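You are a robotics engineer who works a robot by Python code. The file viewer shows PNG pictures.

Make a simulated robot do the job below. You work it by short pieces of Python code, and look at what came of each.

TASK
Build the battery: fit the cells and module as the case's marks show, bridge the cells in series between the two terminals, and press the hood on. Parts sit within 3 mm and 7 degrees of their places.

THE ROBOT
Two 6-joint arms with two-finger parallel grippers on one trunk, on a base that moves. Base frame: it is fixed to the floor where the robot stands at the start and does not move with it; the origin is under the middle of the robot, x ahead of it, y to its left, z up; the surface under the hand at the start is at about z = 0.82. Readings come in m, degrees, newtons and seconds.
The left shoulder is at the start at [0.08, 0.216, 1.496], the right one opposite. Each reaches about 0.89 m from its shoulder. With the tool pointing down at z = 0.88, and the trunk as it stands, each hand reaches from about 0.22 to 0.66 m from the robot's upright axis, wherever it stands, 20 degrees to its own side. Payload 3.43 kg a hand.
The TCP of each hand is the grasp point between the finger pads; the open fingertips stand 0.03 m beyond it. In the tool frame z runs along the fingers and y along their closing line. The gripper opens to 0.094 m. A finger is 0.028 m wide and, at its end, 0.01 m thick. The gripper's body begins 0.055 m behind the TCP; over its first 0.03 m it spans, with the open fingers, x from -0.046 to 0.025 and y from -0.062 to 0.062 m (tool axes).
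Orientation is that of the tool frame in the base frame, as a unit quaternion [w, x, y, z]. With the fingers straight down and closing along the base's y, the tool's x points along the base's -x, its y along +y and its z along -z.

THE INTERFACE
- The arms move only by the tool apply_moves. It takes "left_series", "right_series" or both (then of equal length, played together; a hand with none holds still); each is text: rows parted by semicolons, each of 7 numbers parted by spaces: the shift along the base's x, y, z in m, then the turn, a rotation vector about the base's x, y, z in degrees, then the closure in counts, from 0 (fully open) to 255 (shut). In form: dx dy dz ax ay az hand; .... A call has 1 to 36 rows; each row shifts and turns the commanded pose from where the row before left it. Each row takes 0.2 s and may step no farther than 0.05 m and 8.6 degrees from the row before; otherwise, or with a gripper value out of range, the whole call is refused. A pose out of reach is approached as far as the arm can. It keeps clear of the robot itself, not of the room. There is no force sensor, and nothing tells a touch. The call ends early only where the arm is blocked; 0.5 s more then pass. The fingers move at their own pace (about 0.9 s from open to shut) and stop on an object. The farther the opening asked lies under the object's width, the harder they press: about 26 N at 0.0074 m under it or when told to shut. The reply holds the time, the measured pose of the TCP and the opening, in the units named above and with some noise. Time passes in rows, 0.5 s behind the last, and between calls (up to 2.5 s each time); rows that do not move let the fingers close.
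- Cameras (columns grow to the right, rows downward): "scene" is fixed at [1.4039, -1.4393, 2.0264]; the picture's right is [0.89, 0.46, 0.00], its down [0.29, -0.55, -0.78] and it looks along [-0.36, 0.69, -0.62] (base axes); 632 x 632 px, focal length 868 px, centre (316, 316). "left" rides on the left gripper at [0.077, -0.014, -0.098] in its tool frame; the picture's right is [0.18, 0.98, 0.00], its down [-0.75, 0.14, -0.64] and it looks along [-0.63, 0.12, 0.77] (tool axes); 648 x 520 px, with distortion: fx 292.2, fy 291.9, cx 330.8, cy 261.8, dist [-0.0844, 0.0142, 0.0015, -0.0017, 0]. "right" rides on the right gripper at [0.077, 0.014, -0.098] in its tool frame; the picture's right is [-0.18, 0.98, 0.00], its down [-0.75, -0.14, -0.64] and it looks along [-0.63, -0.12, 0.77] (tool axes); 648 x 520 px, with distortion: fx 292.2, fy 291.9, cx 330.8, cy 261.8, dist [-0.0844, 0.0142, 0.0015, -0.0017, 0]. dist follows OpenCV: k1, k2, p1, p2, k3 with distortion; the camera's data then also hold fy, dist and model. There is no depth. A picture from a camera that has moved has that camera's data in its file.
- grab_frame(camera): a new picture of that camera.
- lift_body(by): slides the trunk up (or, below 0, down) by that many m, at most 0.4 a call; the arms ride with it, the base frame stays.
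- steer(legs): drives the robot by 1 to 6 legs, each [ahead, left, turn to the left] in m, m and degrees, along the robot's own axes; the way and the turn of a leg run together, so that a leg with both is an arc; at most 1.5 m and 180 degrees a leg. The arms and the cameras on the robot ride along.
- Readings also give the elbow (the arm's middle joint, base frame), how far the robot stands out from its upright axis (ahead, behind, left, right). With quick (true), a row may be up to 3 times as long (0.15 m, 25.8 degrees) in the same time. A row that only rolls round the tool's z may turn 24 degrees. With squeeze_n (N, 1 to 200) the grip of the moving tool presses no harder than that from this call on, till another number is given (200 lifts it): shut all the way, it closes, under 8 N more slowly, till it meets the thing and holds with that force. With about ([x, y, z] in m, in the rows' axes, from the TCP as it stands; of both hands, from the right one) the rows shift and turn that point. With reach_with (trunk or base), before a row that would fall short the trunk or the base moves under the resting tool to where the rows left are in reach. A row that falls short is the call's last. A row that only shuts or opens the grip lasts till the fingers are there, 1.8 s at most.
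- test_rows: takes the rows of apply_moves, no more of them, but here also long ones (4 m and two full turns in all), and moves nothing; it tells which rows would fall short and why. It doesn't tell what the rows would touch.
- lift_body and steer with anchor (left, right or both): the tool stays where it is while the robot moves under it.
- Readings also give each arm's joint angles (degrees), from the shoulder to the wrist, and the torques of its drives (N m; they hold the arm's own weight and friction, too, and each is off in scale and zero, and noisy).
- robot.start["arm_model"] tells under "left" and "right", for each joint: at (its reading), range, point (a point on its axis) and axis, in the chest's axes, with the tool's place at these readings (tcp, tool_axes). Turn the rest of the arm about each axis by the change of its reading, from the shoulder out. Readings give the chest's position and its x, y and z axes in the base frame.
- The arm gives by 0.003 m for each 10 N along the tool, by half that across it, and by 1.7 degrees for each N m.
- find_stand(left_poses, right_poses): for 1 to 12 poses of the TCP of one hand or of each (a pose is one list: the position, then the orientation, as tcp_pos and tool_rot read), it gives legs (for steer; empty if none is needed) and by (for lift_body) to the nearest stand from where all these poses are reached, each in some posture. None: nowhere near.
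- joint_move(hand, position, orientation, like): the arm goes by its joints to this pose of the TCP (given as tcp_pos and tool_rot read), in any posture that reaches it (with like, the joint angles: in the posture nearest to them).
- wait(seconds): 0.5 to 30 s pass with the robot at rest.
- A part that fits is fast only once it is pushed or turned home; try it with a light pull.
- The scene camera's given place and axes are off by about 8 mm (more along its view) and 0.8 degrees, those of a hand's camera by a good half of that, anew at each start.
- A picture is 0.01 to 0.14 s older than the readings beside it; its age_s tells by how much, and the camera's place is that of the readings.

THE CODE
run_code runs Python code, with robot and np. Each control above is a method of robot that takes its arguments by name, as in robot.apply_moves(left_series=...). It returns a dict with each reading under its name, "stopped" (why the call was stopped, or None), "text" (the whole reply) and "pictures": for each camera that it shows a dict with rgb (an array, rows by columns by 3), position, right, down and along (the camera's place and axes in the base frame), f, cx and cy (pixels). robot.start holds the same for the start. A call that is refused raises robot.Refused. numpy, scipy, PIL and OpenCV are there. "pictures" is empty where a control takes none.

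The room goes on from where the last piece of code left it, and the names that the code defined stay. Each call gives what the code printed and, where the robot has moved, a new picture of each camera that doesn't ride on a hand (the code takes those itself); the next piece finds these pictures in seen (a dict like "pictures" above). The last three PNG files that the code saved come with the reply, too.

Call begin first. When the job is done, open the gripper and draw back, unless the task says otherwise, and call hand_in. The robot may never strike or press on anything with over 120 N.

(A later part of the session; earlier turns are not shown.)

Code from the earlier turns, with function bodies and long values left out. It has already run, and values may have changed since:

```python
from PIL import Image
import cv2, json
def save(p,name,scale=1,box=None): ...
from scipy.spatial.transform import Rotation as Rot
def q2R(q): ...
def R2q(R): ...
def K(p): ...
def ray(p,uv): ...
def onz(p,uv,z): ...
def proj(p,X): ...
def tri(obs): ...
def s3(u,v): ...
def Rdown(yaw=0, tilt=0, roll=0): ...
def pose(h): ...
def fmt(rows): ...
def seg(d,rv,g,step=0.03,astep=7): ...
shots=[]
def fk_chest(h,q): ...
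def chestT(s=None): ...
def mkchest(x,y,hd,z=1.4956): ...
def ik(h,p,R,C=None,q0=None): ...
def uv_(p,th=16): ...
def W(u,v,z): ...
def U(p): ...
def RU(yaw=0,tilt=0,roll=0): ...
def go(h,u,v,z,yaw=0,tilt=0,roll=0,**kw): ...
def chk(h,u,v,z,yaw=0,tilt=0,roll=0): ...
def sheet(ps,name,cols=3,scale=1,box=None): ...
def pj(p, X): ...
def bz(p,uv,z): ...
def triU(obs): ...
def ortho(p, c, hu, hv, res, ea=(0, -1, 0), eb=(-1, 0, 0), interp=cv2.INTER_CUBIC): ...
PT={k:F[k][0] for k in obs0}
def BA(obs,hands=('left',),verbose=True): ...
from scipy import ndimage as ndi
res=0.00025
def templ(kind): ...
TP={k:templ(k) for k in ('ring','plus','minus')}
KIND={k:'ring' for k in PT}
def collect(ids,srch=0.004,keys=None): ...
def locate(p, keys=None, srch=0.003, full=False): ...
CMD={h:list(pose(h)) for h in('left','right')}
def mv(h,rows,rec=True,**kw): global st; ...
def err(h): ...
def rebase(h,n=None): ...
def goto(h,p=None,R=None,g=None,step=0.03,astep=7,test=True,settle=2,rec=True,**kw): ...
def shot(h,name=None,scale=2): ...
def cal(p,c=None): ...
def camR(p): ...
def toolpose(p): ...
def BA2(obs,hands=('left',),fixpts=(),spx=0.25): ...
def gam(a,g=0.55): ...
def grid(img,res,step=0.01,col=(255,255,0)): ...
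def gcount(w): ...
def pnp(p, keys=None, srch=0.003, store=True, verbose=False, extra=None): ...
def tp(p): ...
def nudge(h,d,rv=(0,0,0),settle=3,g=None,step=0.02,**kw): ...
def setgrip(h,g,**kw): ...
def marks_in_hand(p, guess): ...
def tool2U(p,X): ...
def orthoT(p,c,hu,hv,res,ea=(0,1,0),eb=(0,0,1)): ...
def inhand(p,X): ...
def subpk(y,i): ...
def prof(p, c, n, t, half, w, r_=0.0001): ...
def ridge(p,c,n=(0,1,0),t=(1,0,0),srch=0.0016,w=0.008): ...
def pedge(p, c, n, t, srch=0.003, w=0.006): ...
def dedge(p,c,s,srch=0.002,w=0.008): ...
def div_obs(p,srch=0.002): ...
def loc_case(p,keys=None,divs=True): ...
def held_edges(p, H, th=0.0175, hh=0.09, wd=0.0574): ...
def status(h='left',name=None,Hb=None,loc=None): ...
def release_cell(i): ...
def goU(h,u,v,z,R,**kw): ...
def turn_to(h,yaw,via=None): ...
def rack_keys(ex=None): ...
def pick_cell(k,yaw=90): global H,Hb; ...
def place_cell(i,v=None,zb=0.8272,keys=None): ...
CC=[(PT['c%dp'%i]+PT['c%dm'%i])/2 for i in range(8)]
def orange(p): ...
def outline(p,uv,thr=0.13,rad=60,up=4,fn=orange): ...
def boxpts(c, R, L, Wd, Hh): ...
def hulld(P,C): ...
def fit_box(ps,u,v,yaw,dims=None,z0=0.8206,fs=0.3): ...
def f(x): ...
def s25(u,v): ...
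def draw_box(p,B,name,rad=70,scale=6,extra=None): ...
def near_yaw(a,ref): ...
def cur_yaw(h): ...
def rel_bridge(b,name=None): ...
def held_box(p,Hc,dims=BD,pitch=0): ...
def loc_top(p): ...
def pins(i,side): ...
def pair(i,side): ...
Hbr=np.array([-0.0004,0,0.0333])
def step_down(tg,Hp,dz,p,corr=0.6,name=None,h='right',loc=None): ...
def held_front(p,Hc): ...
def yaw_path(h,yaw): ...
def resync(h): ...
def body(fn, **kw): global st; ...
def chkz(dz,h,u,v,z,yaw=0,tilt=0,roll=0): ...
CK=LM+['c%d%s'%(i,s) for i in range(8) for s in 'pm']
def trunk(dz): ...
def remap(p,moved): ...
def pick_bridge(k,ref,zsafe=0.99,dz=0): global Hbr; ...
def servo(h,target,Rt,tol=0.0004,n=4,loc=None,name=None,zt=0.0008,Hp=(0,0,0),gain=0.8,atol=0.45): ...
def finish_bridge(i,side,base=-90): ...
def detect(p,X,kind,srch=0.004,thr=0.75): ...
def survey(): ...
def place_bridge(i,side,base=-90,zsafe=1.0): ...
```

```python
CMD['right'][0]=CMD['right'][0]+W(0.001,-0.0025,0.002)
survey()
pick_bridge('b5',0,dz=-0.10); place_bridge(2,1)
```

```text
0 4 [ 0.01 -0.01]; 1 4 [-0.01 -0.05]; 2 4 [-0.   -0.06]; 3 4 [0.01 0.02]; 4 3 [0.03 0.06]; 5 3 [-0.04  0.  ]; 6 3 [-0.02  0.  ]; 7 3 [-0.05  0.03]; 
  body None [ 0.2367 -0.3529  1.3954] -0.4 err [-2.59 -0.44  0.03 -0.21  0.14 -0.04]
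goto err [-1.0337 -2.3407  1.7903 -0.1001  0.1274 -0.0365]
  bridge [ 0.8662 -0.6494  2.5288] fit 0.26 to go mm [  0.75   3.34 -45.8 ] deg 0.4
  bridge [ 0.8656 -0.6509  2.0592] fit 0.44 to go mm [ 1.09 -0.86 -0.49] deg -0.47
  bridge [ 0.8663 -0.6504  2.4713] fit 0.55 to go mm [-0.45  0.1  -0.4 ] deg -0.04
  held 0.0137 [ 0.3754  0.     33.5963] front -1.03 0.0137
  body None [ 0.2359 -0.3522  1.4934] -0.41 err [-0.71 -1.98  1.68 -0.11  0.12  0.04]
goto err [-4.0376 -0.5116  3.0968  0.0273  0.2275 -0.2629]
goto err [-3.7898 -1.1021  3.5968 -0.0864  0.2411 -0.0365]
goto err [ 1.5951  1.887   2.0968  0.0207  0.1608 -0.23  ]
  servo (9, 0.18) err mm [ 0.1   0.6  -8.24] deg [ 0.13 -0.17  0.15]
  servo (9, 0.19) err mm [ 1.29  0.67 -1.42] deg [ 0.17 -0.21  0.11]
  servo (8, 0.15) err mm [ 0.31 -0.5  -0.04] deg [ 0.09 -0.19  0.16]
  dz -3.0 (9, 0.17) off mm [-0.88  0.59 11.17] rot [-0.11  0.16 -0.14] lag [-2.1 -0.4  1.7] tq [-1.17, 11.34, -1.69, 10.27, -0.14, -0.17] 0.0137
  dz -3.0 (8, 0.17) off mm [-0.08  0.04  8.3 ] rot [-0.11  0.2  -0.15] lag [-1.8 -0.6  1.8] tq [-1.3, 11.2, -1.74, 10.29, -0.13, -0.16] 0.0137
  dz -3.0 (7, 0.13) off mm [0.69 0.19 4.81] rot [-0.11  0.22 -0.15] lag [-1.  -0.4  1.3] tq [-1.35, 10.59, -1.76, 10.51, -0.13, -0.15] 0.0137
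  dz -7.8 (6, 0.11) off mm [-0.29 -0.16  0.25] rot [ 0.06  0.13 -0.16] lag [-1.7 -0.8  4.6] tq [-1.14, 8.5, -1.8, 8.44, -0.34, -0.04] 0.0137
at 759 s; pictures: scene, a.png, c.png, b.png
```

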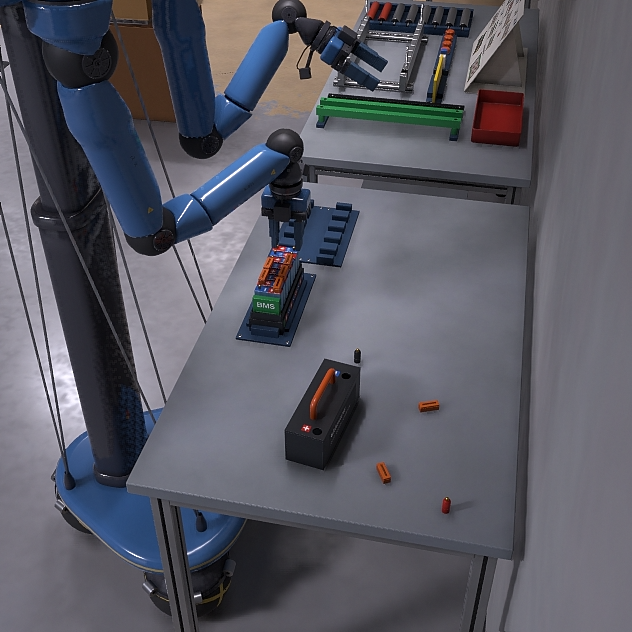

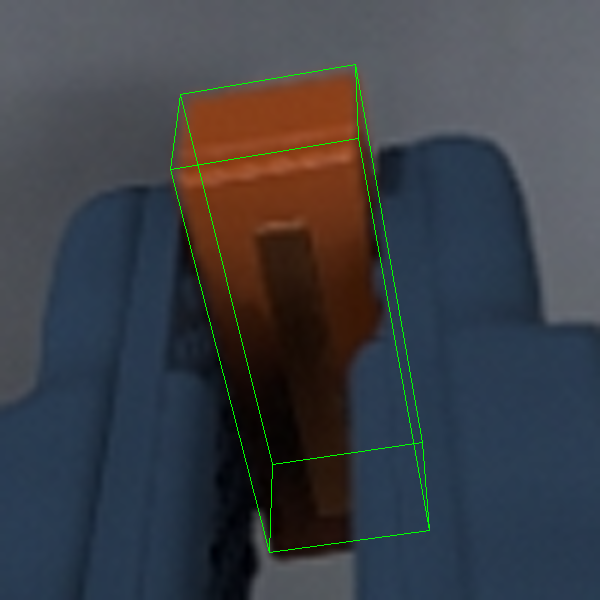

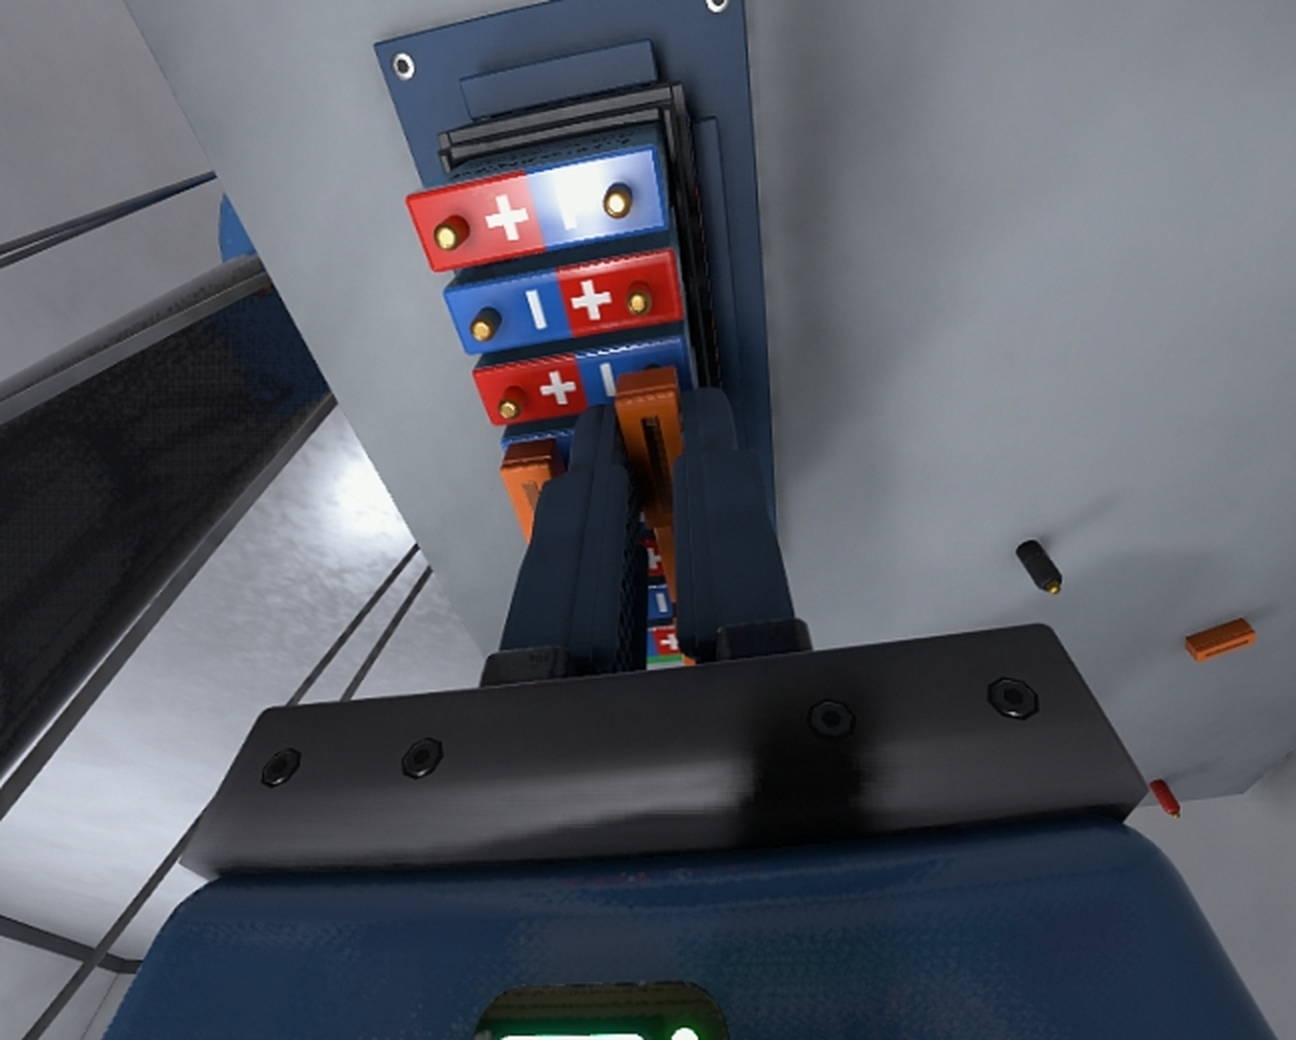

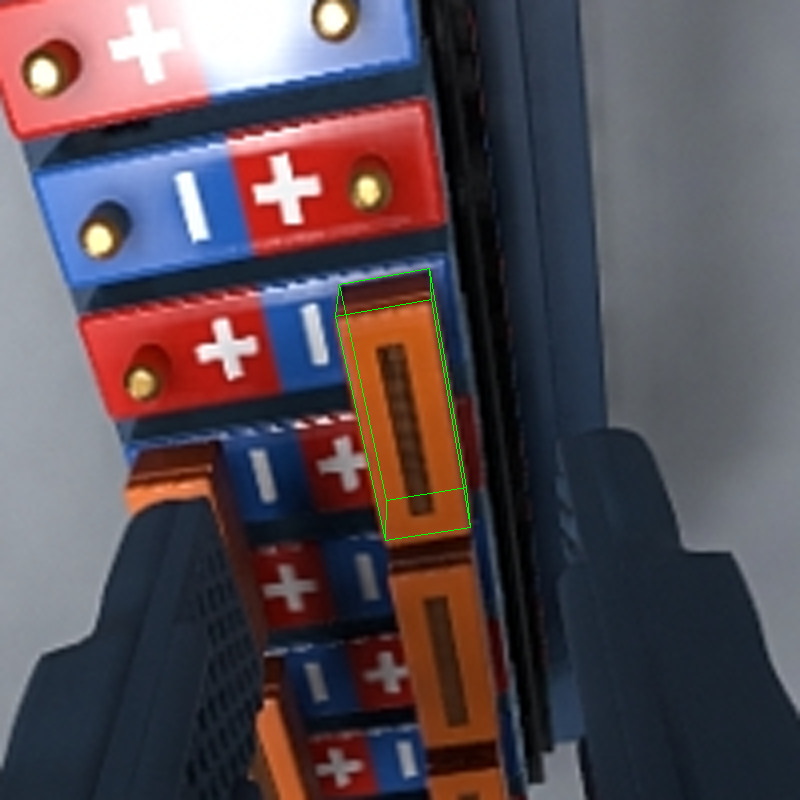

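```python
survey()
pick_bridge('b4',-60,dz=-0.10); Hbr[0]-=0.0003; place_bridge(1,-1)
```

```text
goto err [-2.2133 -0.605   2.6268 -0.2111  0.1451 -0.2716]
goto err [-1.3568  1.8545  2.3768 -0.2069  0.0985 -0.1261]
0 4 [-0.01 -0.04]; 1 4 [-0.02 -0.03]; 2 4 [0.07 0.02]; 3 4 [-0.   -0.01]; 4 3 [-0.02 -0.01]; 5 4 [-0.03  0.01]; 6 3 [-0.04  0.01]; 7 3 [-0.03 -0.  ]; 
goto err [-1.2443 -1.4009  3.0968 -0.0714 -0.0897 -0.0482]
  body None [ 0.2349 -0.3527  1.3964] -0.4 err [-1.11 -1.11  1.73 -0.07 -0.08 -0.05]
  bridge [  0.8446  -0.7309 -61.5853] fit 0.26 to go mm [  0.4    1.63 -43.59] deg -0.43
  bridge [  0.845   -0.7299 -61.9281] fit 0.59 to go mm [-0.13  1.94 -3.32] deg -0.24
  bridge [  0.8462  -0.7311 -62.0269] fit 0.61 to go mm [ 0.23 -0.66 -0.85] deg -0.32
  bridge [  0.8462  -0.7311 -61.9306] fit 0.62 to go mm [-0.07 -0.51 -0.56] deg -0.22
  held 0.0135 [-0.4265  0.     33.7619] front -0.81 0.0135
  body None [ 0.236  -0.3521  1.494 ] -0.41 err [-1.63 -3.32  1.85 -0.   -0.   -0.13]
goto err [-0.6991 -2.2383  3.1974 -0.161  -0.0183 -0.0481]
goto err [-0.1635 -2.1829  2.6974 -0.161  -0.0183 -0.0481]
goto err [-2.1132 -3.1872  1.9974 -0.     -0.     -0.1641]
Traceback (most recent call last):
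  File "code68", line 3, in <module>
    pick_bridge('b4',-60,dz=-0.10); Hbr[0]-=0.0003; place_bridge(1,-1)
                                                    ~~~~~~~~~~~~^^^^^^
  File "code66", line 35, in place_bridge
    yaw_path('right',yaw); go('right',tg[0],tg[1],zsafe,yaw,settle=0)
                           ~~^^^^^^^^^^^^^^^^^^^^^^^^^^^^^^^^^^^^^^^^
  File "code8", line 3, in go
    def go(h,u,v,z,yaw=0,tilt=0,roll=0,**kw): return goto(h,W(u,v,z),RU(yaw,tilt,roll),**kw)
                                                     ~~~~^^^^^^^^^^^^^^^^^^^^^^^^^^^^^^^^^^^
  File "code14", line 26, in goto
    if 'every row is in reach' not in t['text']: raise RuntimeError(t['text'])
                                                 ^^^^^^^^^^^^^^^^^^^^^^^^^^^^^
RuntimeError: right hand would fall short: row 20 (row 20: the arm would meet the robot's body; short by 0.006 m and 0.0 degrees; no clear posture reaches the last pose from here; it does with the base 0.0 m ahead and 0.1 to the left; it does with the tool turned by [-4.0, 14.0, 0.0] degrees about the base axes; with reach_with the robot looks for a place from which the rows are in reach)
at 785 s; pictures: scene, c.png, a.png
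```

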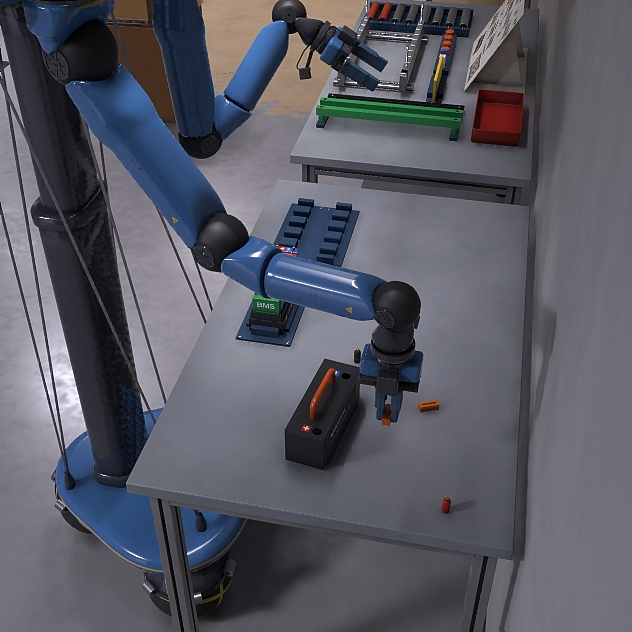

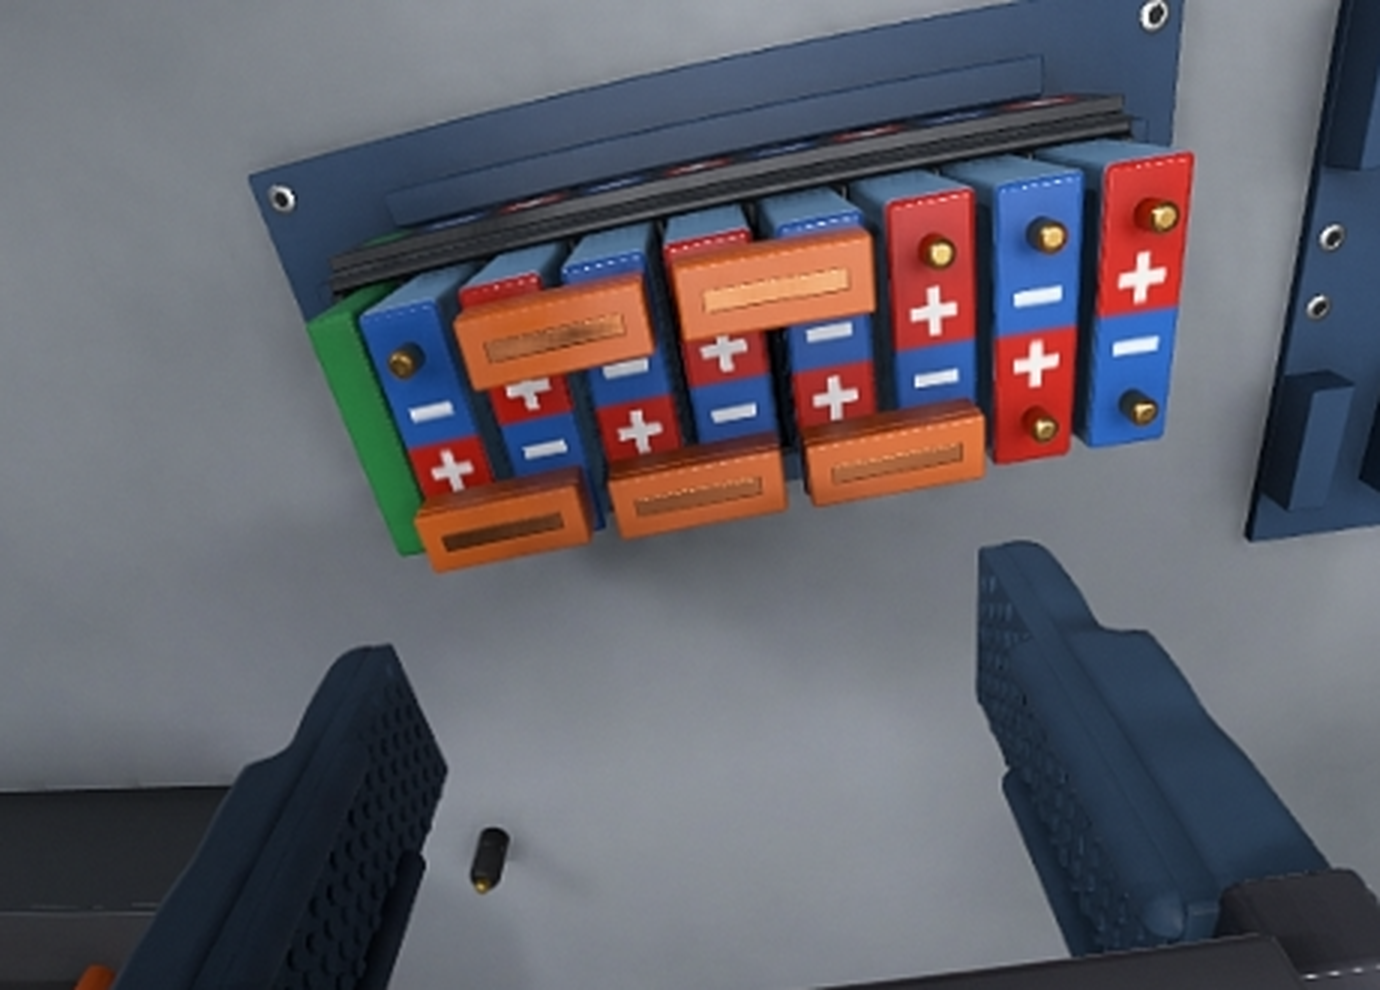

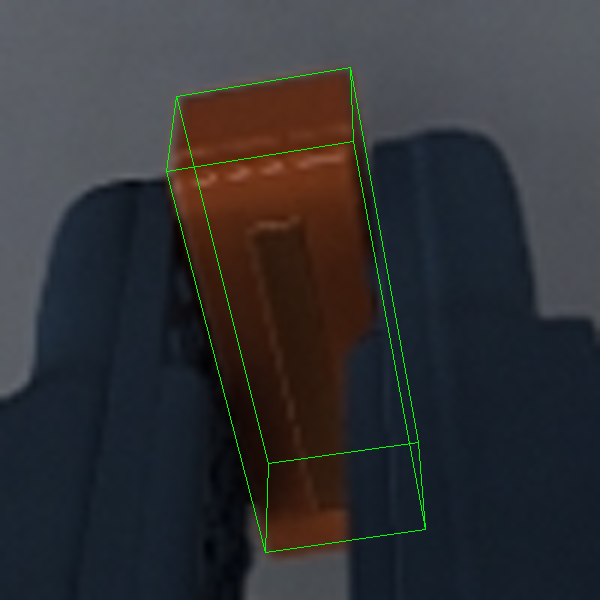

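```python
body(robot.steer,legs=[[0,0.10,0]])
place_bridge(1,-1)
```

```text
body None [ 0.2361 -0.2476  1.4952] -0.28 err [-0.24 -3.57  2.02  0.    0.03 -0.04]
goto err [ 1.0506 -6.332   0.7995 -0.0686  0.0917  0.0319]
goto err [-2.0392 -7.3235 -0.0005 -0.0685  0.0918  0.157 ]
goto err [-2.2835 -9.2398 -1.3005 -0.0685  0.0918  0.157 ]
goto err [-1.4624 -7.1238  0.1295 -0.0685  0.0918  0.157 ]
  servo (9, 0.12) err mm [ 1.93  7.76 -5.85] deg [ 0.02 -0.08 -0.17]
Traceback (most recent call last):
  File "code69", line 3, in <module>
    place_bridge(1,-1)
    ~~~~~~~~~~~~^^^^^^
  File "code66", line 37, in place_bridge
    finish_bridge(i,side,base)
    ~~~~~~~~~~~~~^^^^^^^^^^^^^
  File "code65", line 12, in finish_bridge
    p=servo('right',(tg[0],tg[1],0.9315),RU(yaw),loc=loc_top,Hp=Hbr,tol=0.0005,zt=0.0012,n=6,name='c.png')
  File "code65", line 8, in servo
    assert np.abs(e[:2]).max()<0.007 and abs(e[2])<0.012
           ^^^^^^^^^^^^^^^^^^^^^^^^^^^^^^^^^^^^^^^^^^^^^
AssertionError
at 795 s; pictures: scene, c.png
```

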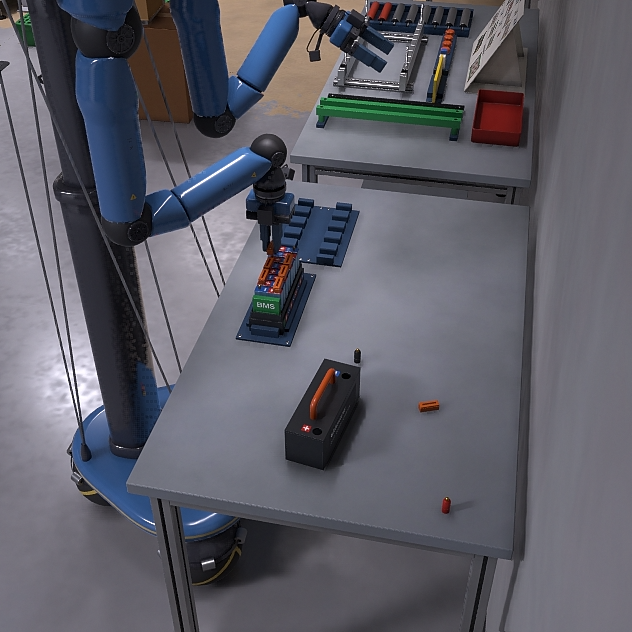

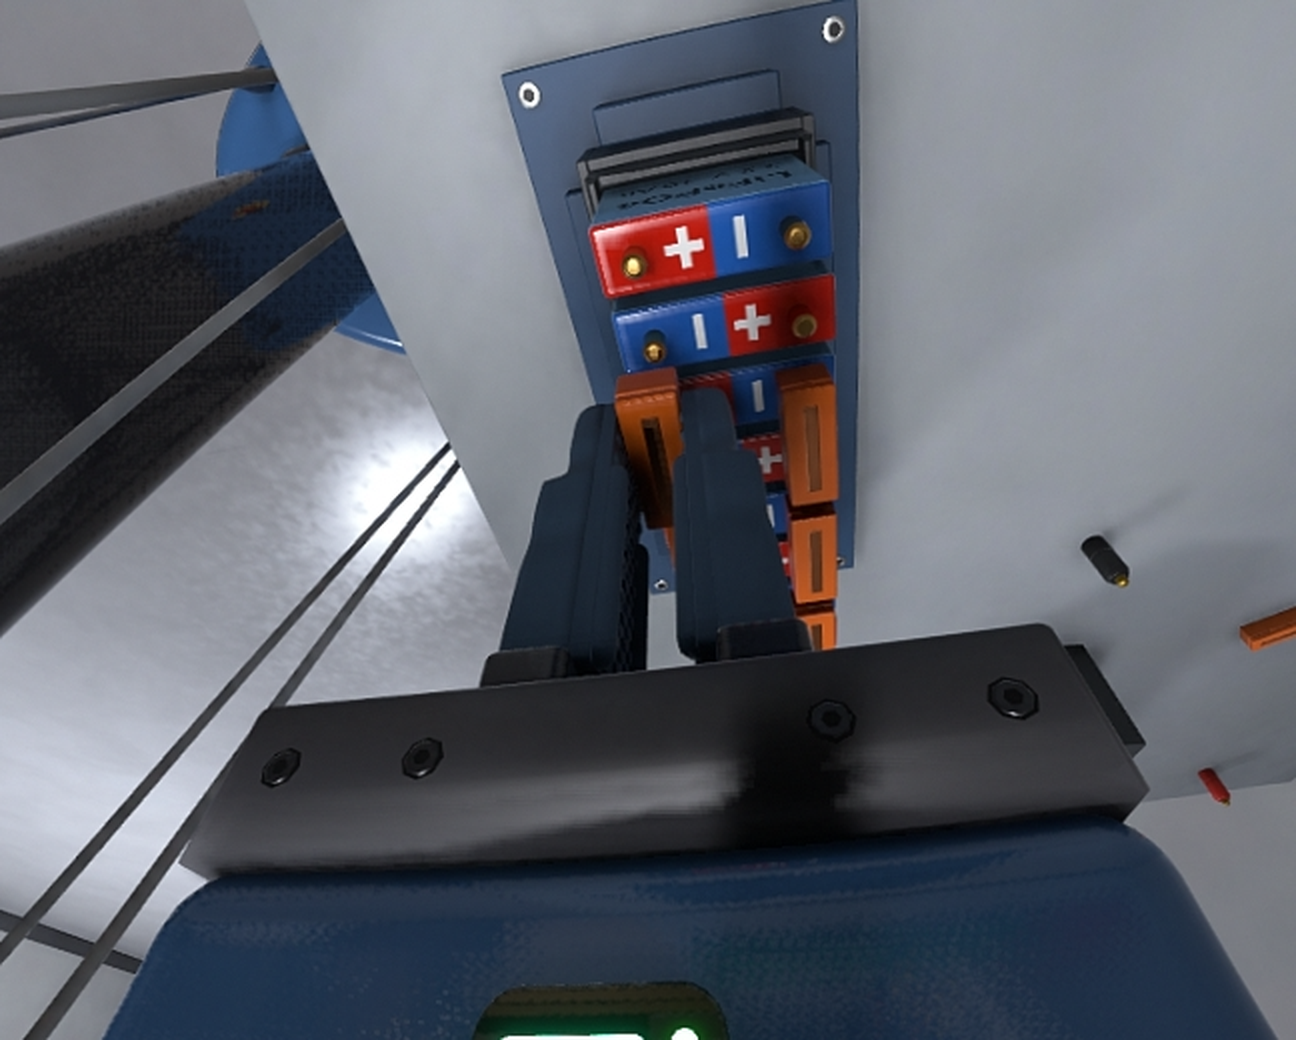

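```python
p=shot('right'); loc_top(p); CMD['right'][0]=toolpose(p)[0]
tg,dy=pair(1,-1); e=tg-tool2U(p,Hbr); nudge('right',(e[0],e[1],0))
_body0=body
def body(fn,**kw):
    _body0(fn,**kw)
    for h in CMD: CMD[h][0]=pose(h)[0]
finish_bridge(1,-1)
```

```text
servo (8, 0.17) err mm [ 0.19  0.32 -6.55] deg [ 0.   -0.08 -0.16]
  servo (8, 0.18) err mm [-0.7  -0.89 -0.2 ] deg [ 0.02 -0.1  -0.11]
  servo (8, 0.16) err mm [-0.18  0.2  -0.53] deg [ 0.03 -0.11 -0.15]
  dz -3.0 (8, 0.17) off mm [ 0.16  0.03 11.07] rot [0.   0.11 0.16] lag [ 0.7  0.4 -0.1] tq [-1.22, 6.37, -1.92, 10.25, -0.13, -0.17] 0.0135
  dz -3.0 (8, 0.17) off mm [0.01 0.08 8.63] rot [-0.01  0.1   0.15] lag [0.6 0.4 0.5] tq [-1.25, 5.84, -1.81, 10.16, -0.14, -0.08] 0.0135
  dz -3.0 (7, 0.2) off mm [ 0.41 -0.94  5.31] rot [-0.01  0.09  0.15] lag [ 1.  -0.6  0.2] tq [-1.11, 5.26, -1.75, 10.29, -0.12, -0.16] 0.0135
  dz -8.3 (6, 0.16) off mm [-0.46  0.49 -0.17] rot [-0.11  0.06  0.06] lag [0.4 0.3 3. ] tq [-1.23, 4.26, -1.83, 8.46, -0.14, 0.02] 0.0135
at 807 s; pictures: scene, c.png, b.png
```

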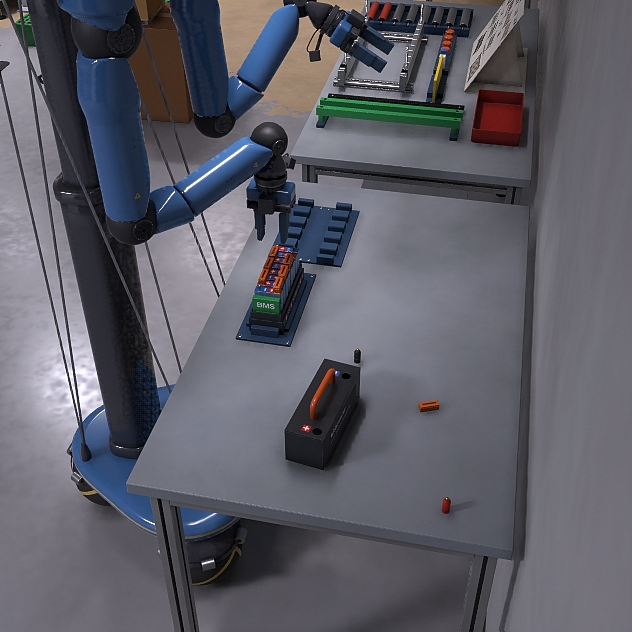

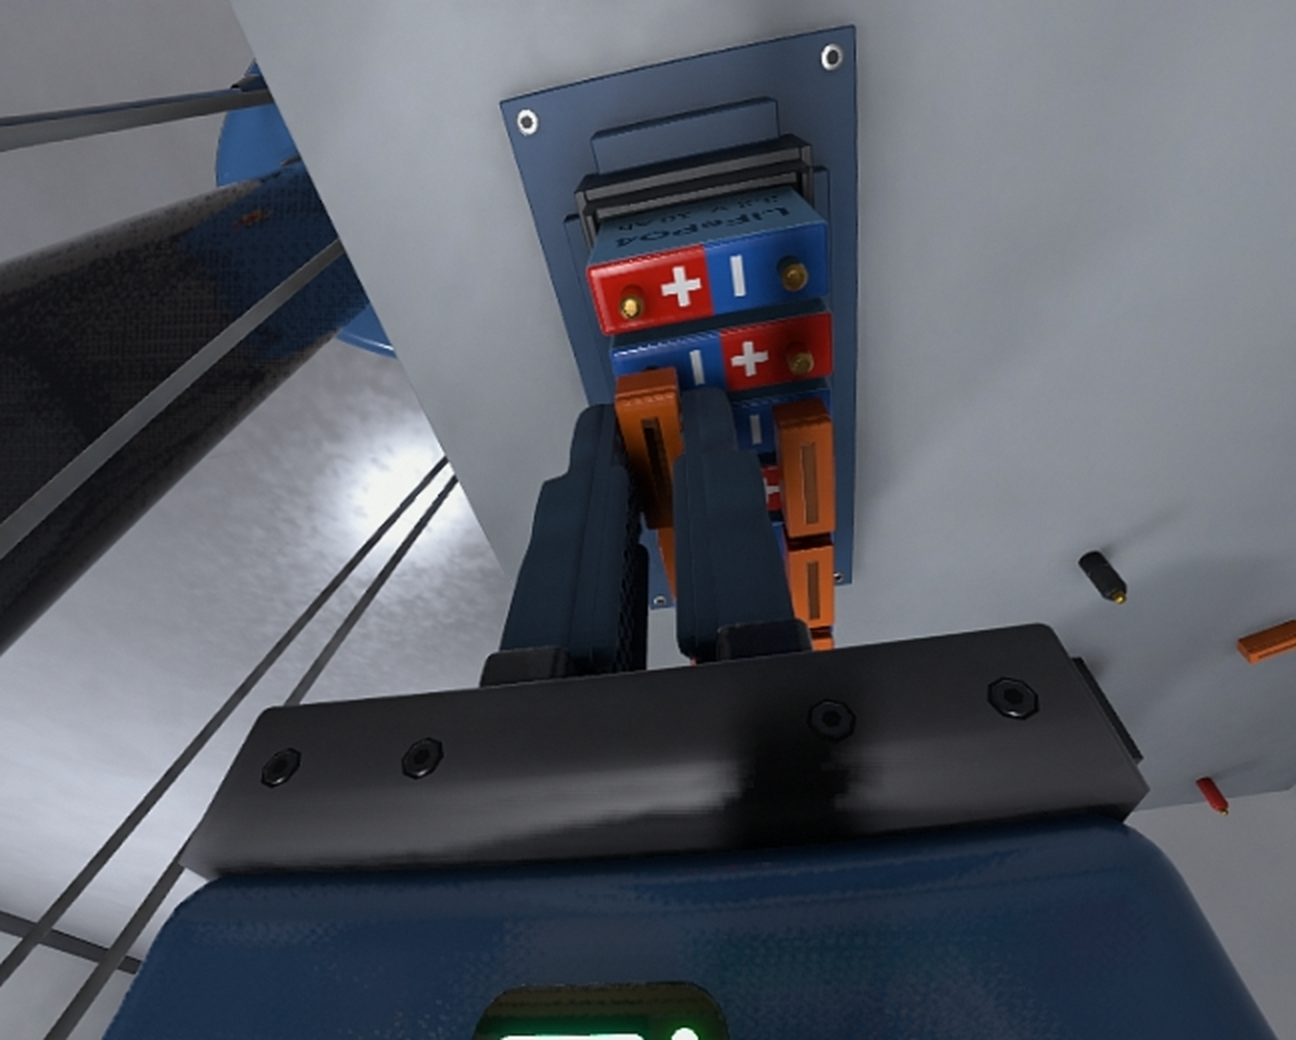

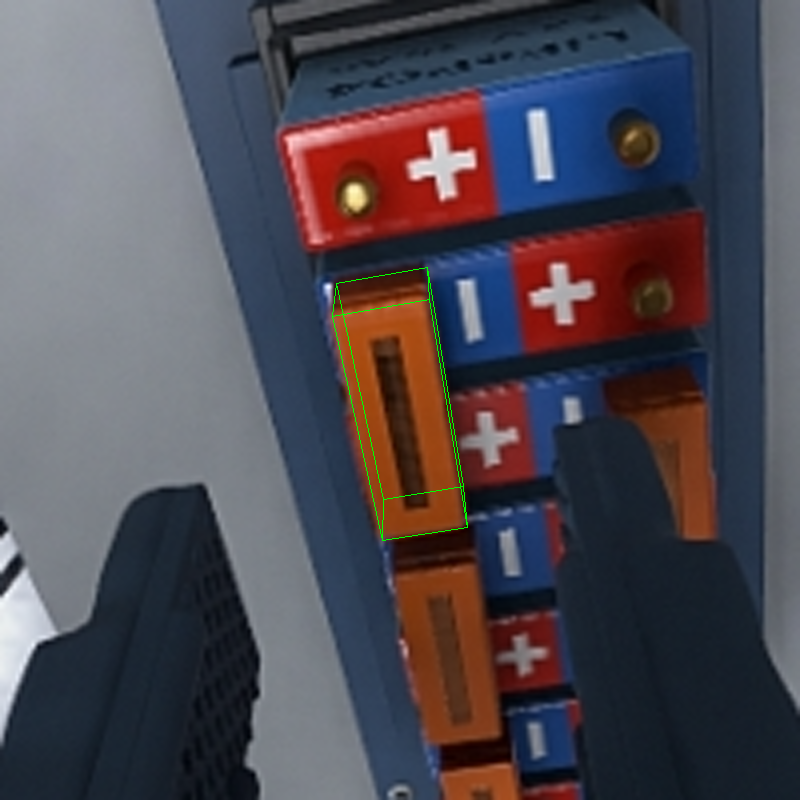

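```python
survey()
pick_bridge('b6',0,dz=-0.145); Hbr[0]-=0.0002; place_bridge(0,1)
```

```text
0 4 [-0.02 -0.02]; 1 4 [0.03 0.05]; 2 4 [ 0.04 -0.03]; 3 4 [-0.03 -0.04]; 4 4 [0.01 0.01]; 5 4 [-0.02  0.01]; 6 3 [-0.02  0.04]; 7 4 [-0.01  0.05]; 
goto err [ 2.8659  1.3002  0.8033 -0.0073  0.1143 -0.0844]
  body None [ 0.2364 -0.2518  1.3515] -0.29 err [ 0.63 -0.24  0.12 -0.02  0.12 -0.08]
  bridge [ 0.905  -0.5442 23.6073] fit 0.26 to go mm [ -0.4   -0.5  -42.42] deg 0.65
  bridge [ 0.9039 -0.544  24.0095] fit 0.56 to go mm [ 0.78 -0.02 -4.04] deg 0.4
  bridge [ 0.9055 -0.5452 23.8055] fit 0.54 to go mm [-0.5  -0.1   0.31] deg 0.27
  held 0.0133 [ 0.4065  0.     32.8929] front -0.6 0.0133
  body None [ 0.2369 -0.2522  1.4921] -0.29 err [-2.03  2.41  3.57 -0.12  0.11 -0.22]
  servo (7, 0.28) err mm [ 0.71  0.02 -5.9 ] deg [-0.15 -0.19  0.02]
  servo (6, 0.19) err mm [-0.88  0.12 -0.92] deg [-0.08 -0.21 -0.  ]
  servo (6, 0.19) err mm [-0.87  0.12 -0.98] deg [-0.07 -0.21 -0.  ]
  servo (6, 0.2) err mm [-0.17  0.21 -0.32] deg [-0.1  -0.18 -0.02]
  dz -3.0 (6, 0.23) off mm [-0.48 -0.2  10.3 ] rot [0.06 0.19 0.01] lag [ 0.6 -0.8 -0.7] tq [-1.27, 8.49, -1.94, 10.52, -0.11, -0.17] 0.0133
  dz -3.0 (5, 0.08) off mm [-0.09 -0.24  7.01] rot [ 0.18  0.21 -0.01] lag [ 0.7 -1.  -1. ] tq [-1.35, 8.3, -1.92, 10.31, -0.12, -0.16] 0.0133
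  dz -3.0 (5, 0.15) off mm [0.43 0.58 4.41] rot [0.46 0.13 0.  ] lag [ 1.1 -0.5 -0.6] tq [-1.24, 8.36, -1.83, 10.69, -0.02, -0.14] 0.0133
  dz -7.4 (4, 0.13) off mm [ 0.09 -0.21 -0.43] rot [ 0.35  0.06 -0.03] lag [ 1.  -0.9  2. ] tq [-1.4, 5.37, -1.86, 7.17, -0.04, 0.1] 0.0133
at 852 s; pictures: scene, a.png, c.png, b.png
```

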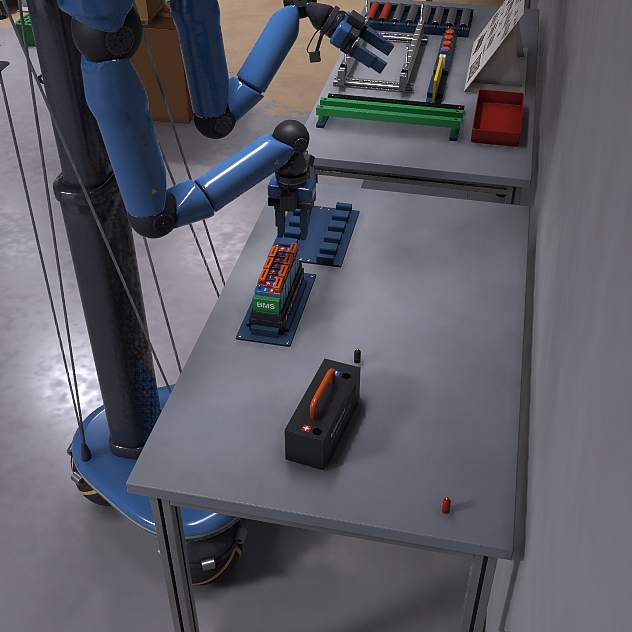

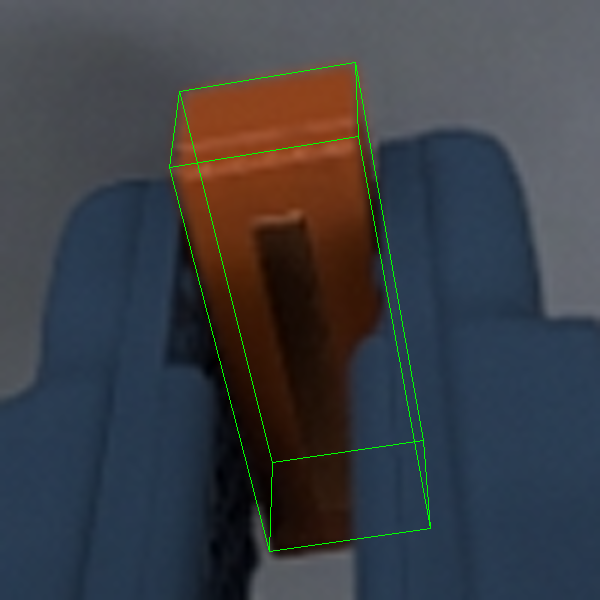

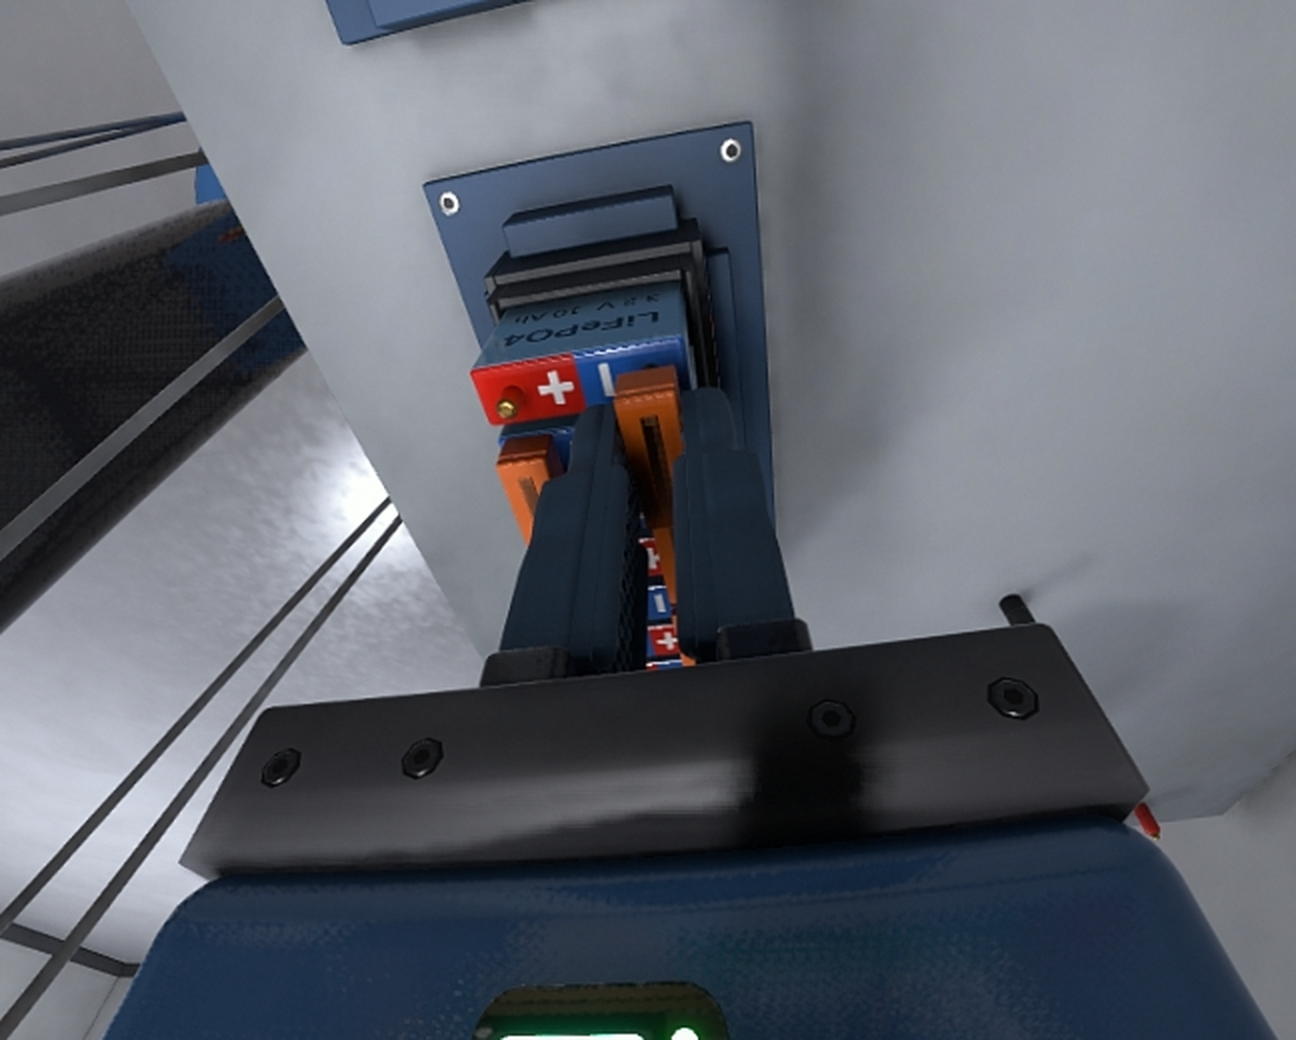

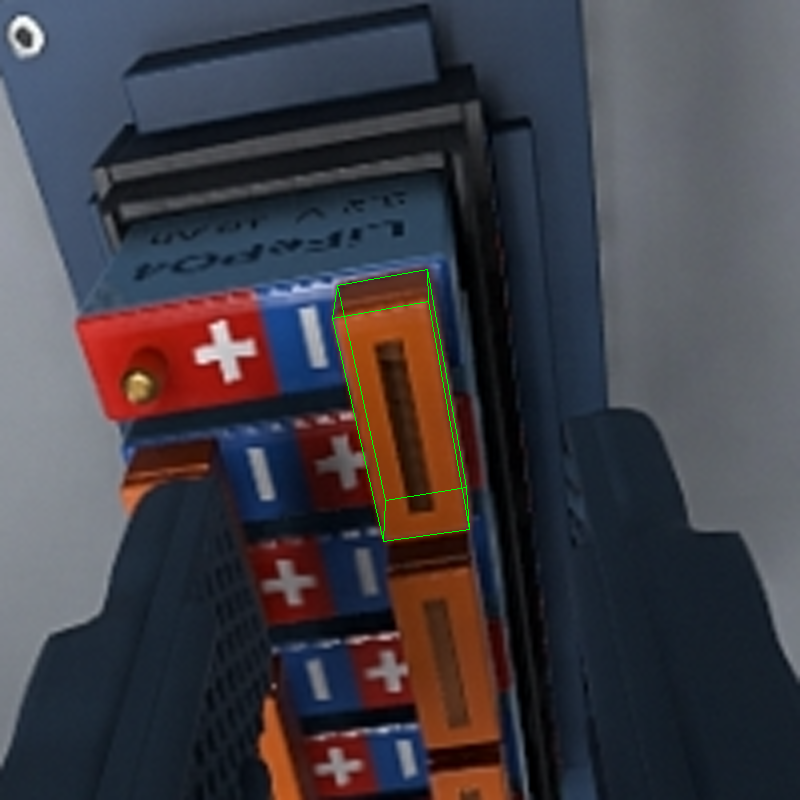

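```python
survey()
n0=len(shots)
go('right',0.72,-0.40,1.0,0,g=gcount(0.05))
for v in [(0.745,-0.42,0.94,0,0,0),(0.72,-0.43,0.915,0,-30,0),(0.745,-0.43,0.94,-60,0,0),(0.745,-0.44,0.93,-100,0,0)]:
    go('right',*v,settle=4); shot('right')
idt=list(range(n0,len(shots)))
ims=[]
for i in idt:
    q=shots[i]; cp=U(cal(q)['position']); d=np.array([0.7443,-0.4387,0])-cp*[1,1,0]; d/=np.linalg.norm(d); ea=np.array([d[1],-d[0],0])
    ims.append(grid(gam(ortho(q,(0.7443,-0.4387,0.84),0.045,0.015,0.0001,ea=ea,eb=(0,0,-1)),0.6),0.0001))
Image.fromarray(np.hstack(ims)).save('a.png'); save(shots[idt[1]],'b.png',2)
```

```text
0 4 [0.03 0.05]; 1 4 [ 0.01 -0.02]; 2 3 [-0.02 -0.08]; 3 4 [-0.02 -0.  ]; 4 4 [-0.01  0.02]; 5 4 [-0.02  0.02]; 6 3 [-0.02  0.  ]; 7 4 [-0.04  0.05]; 
goto err [ 5.2465 -0.8186 -0.18   -0.0818  0.2429  0.0846]
goto err [ 3.1914 -0.6595 -1.21   -0.0818  0.2429  0.0846]
at 868 s; pictures: scene, c.png, a.png, b.png
```

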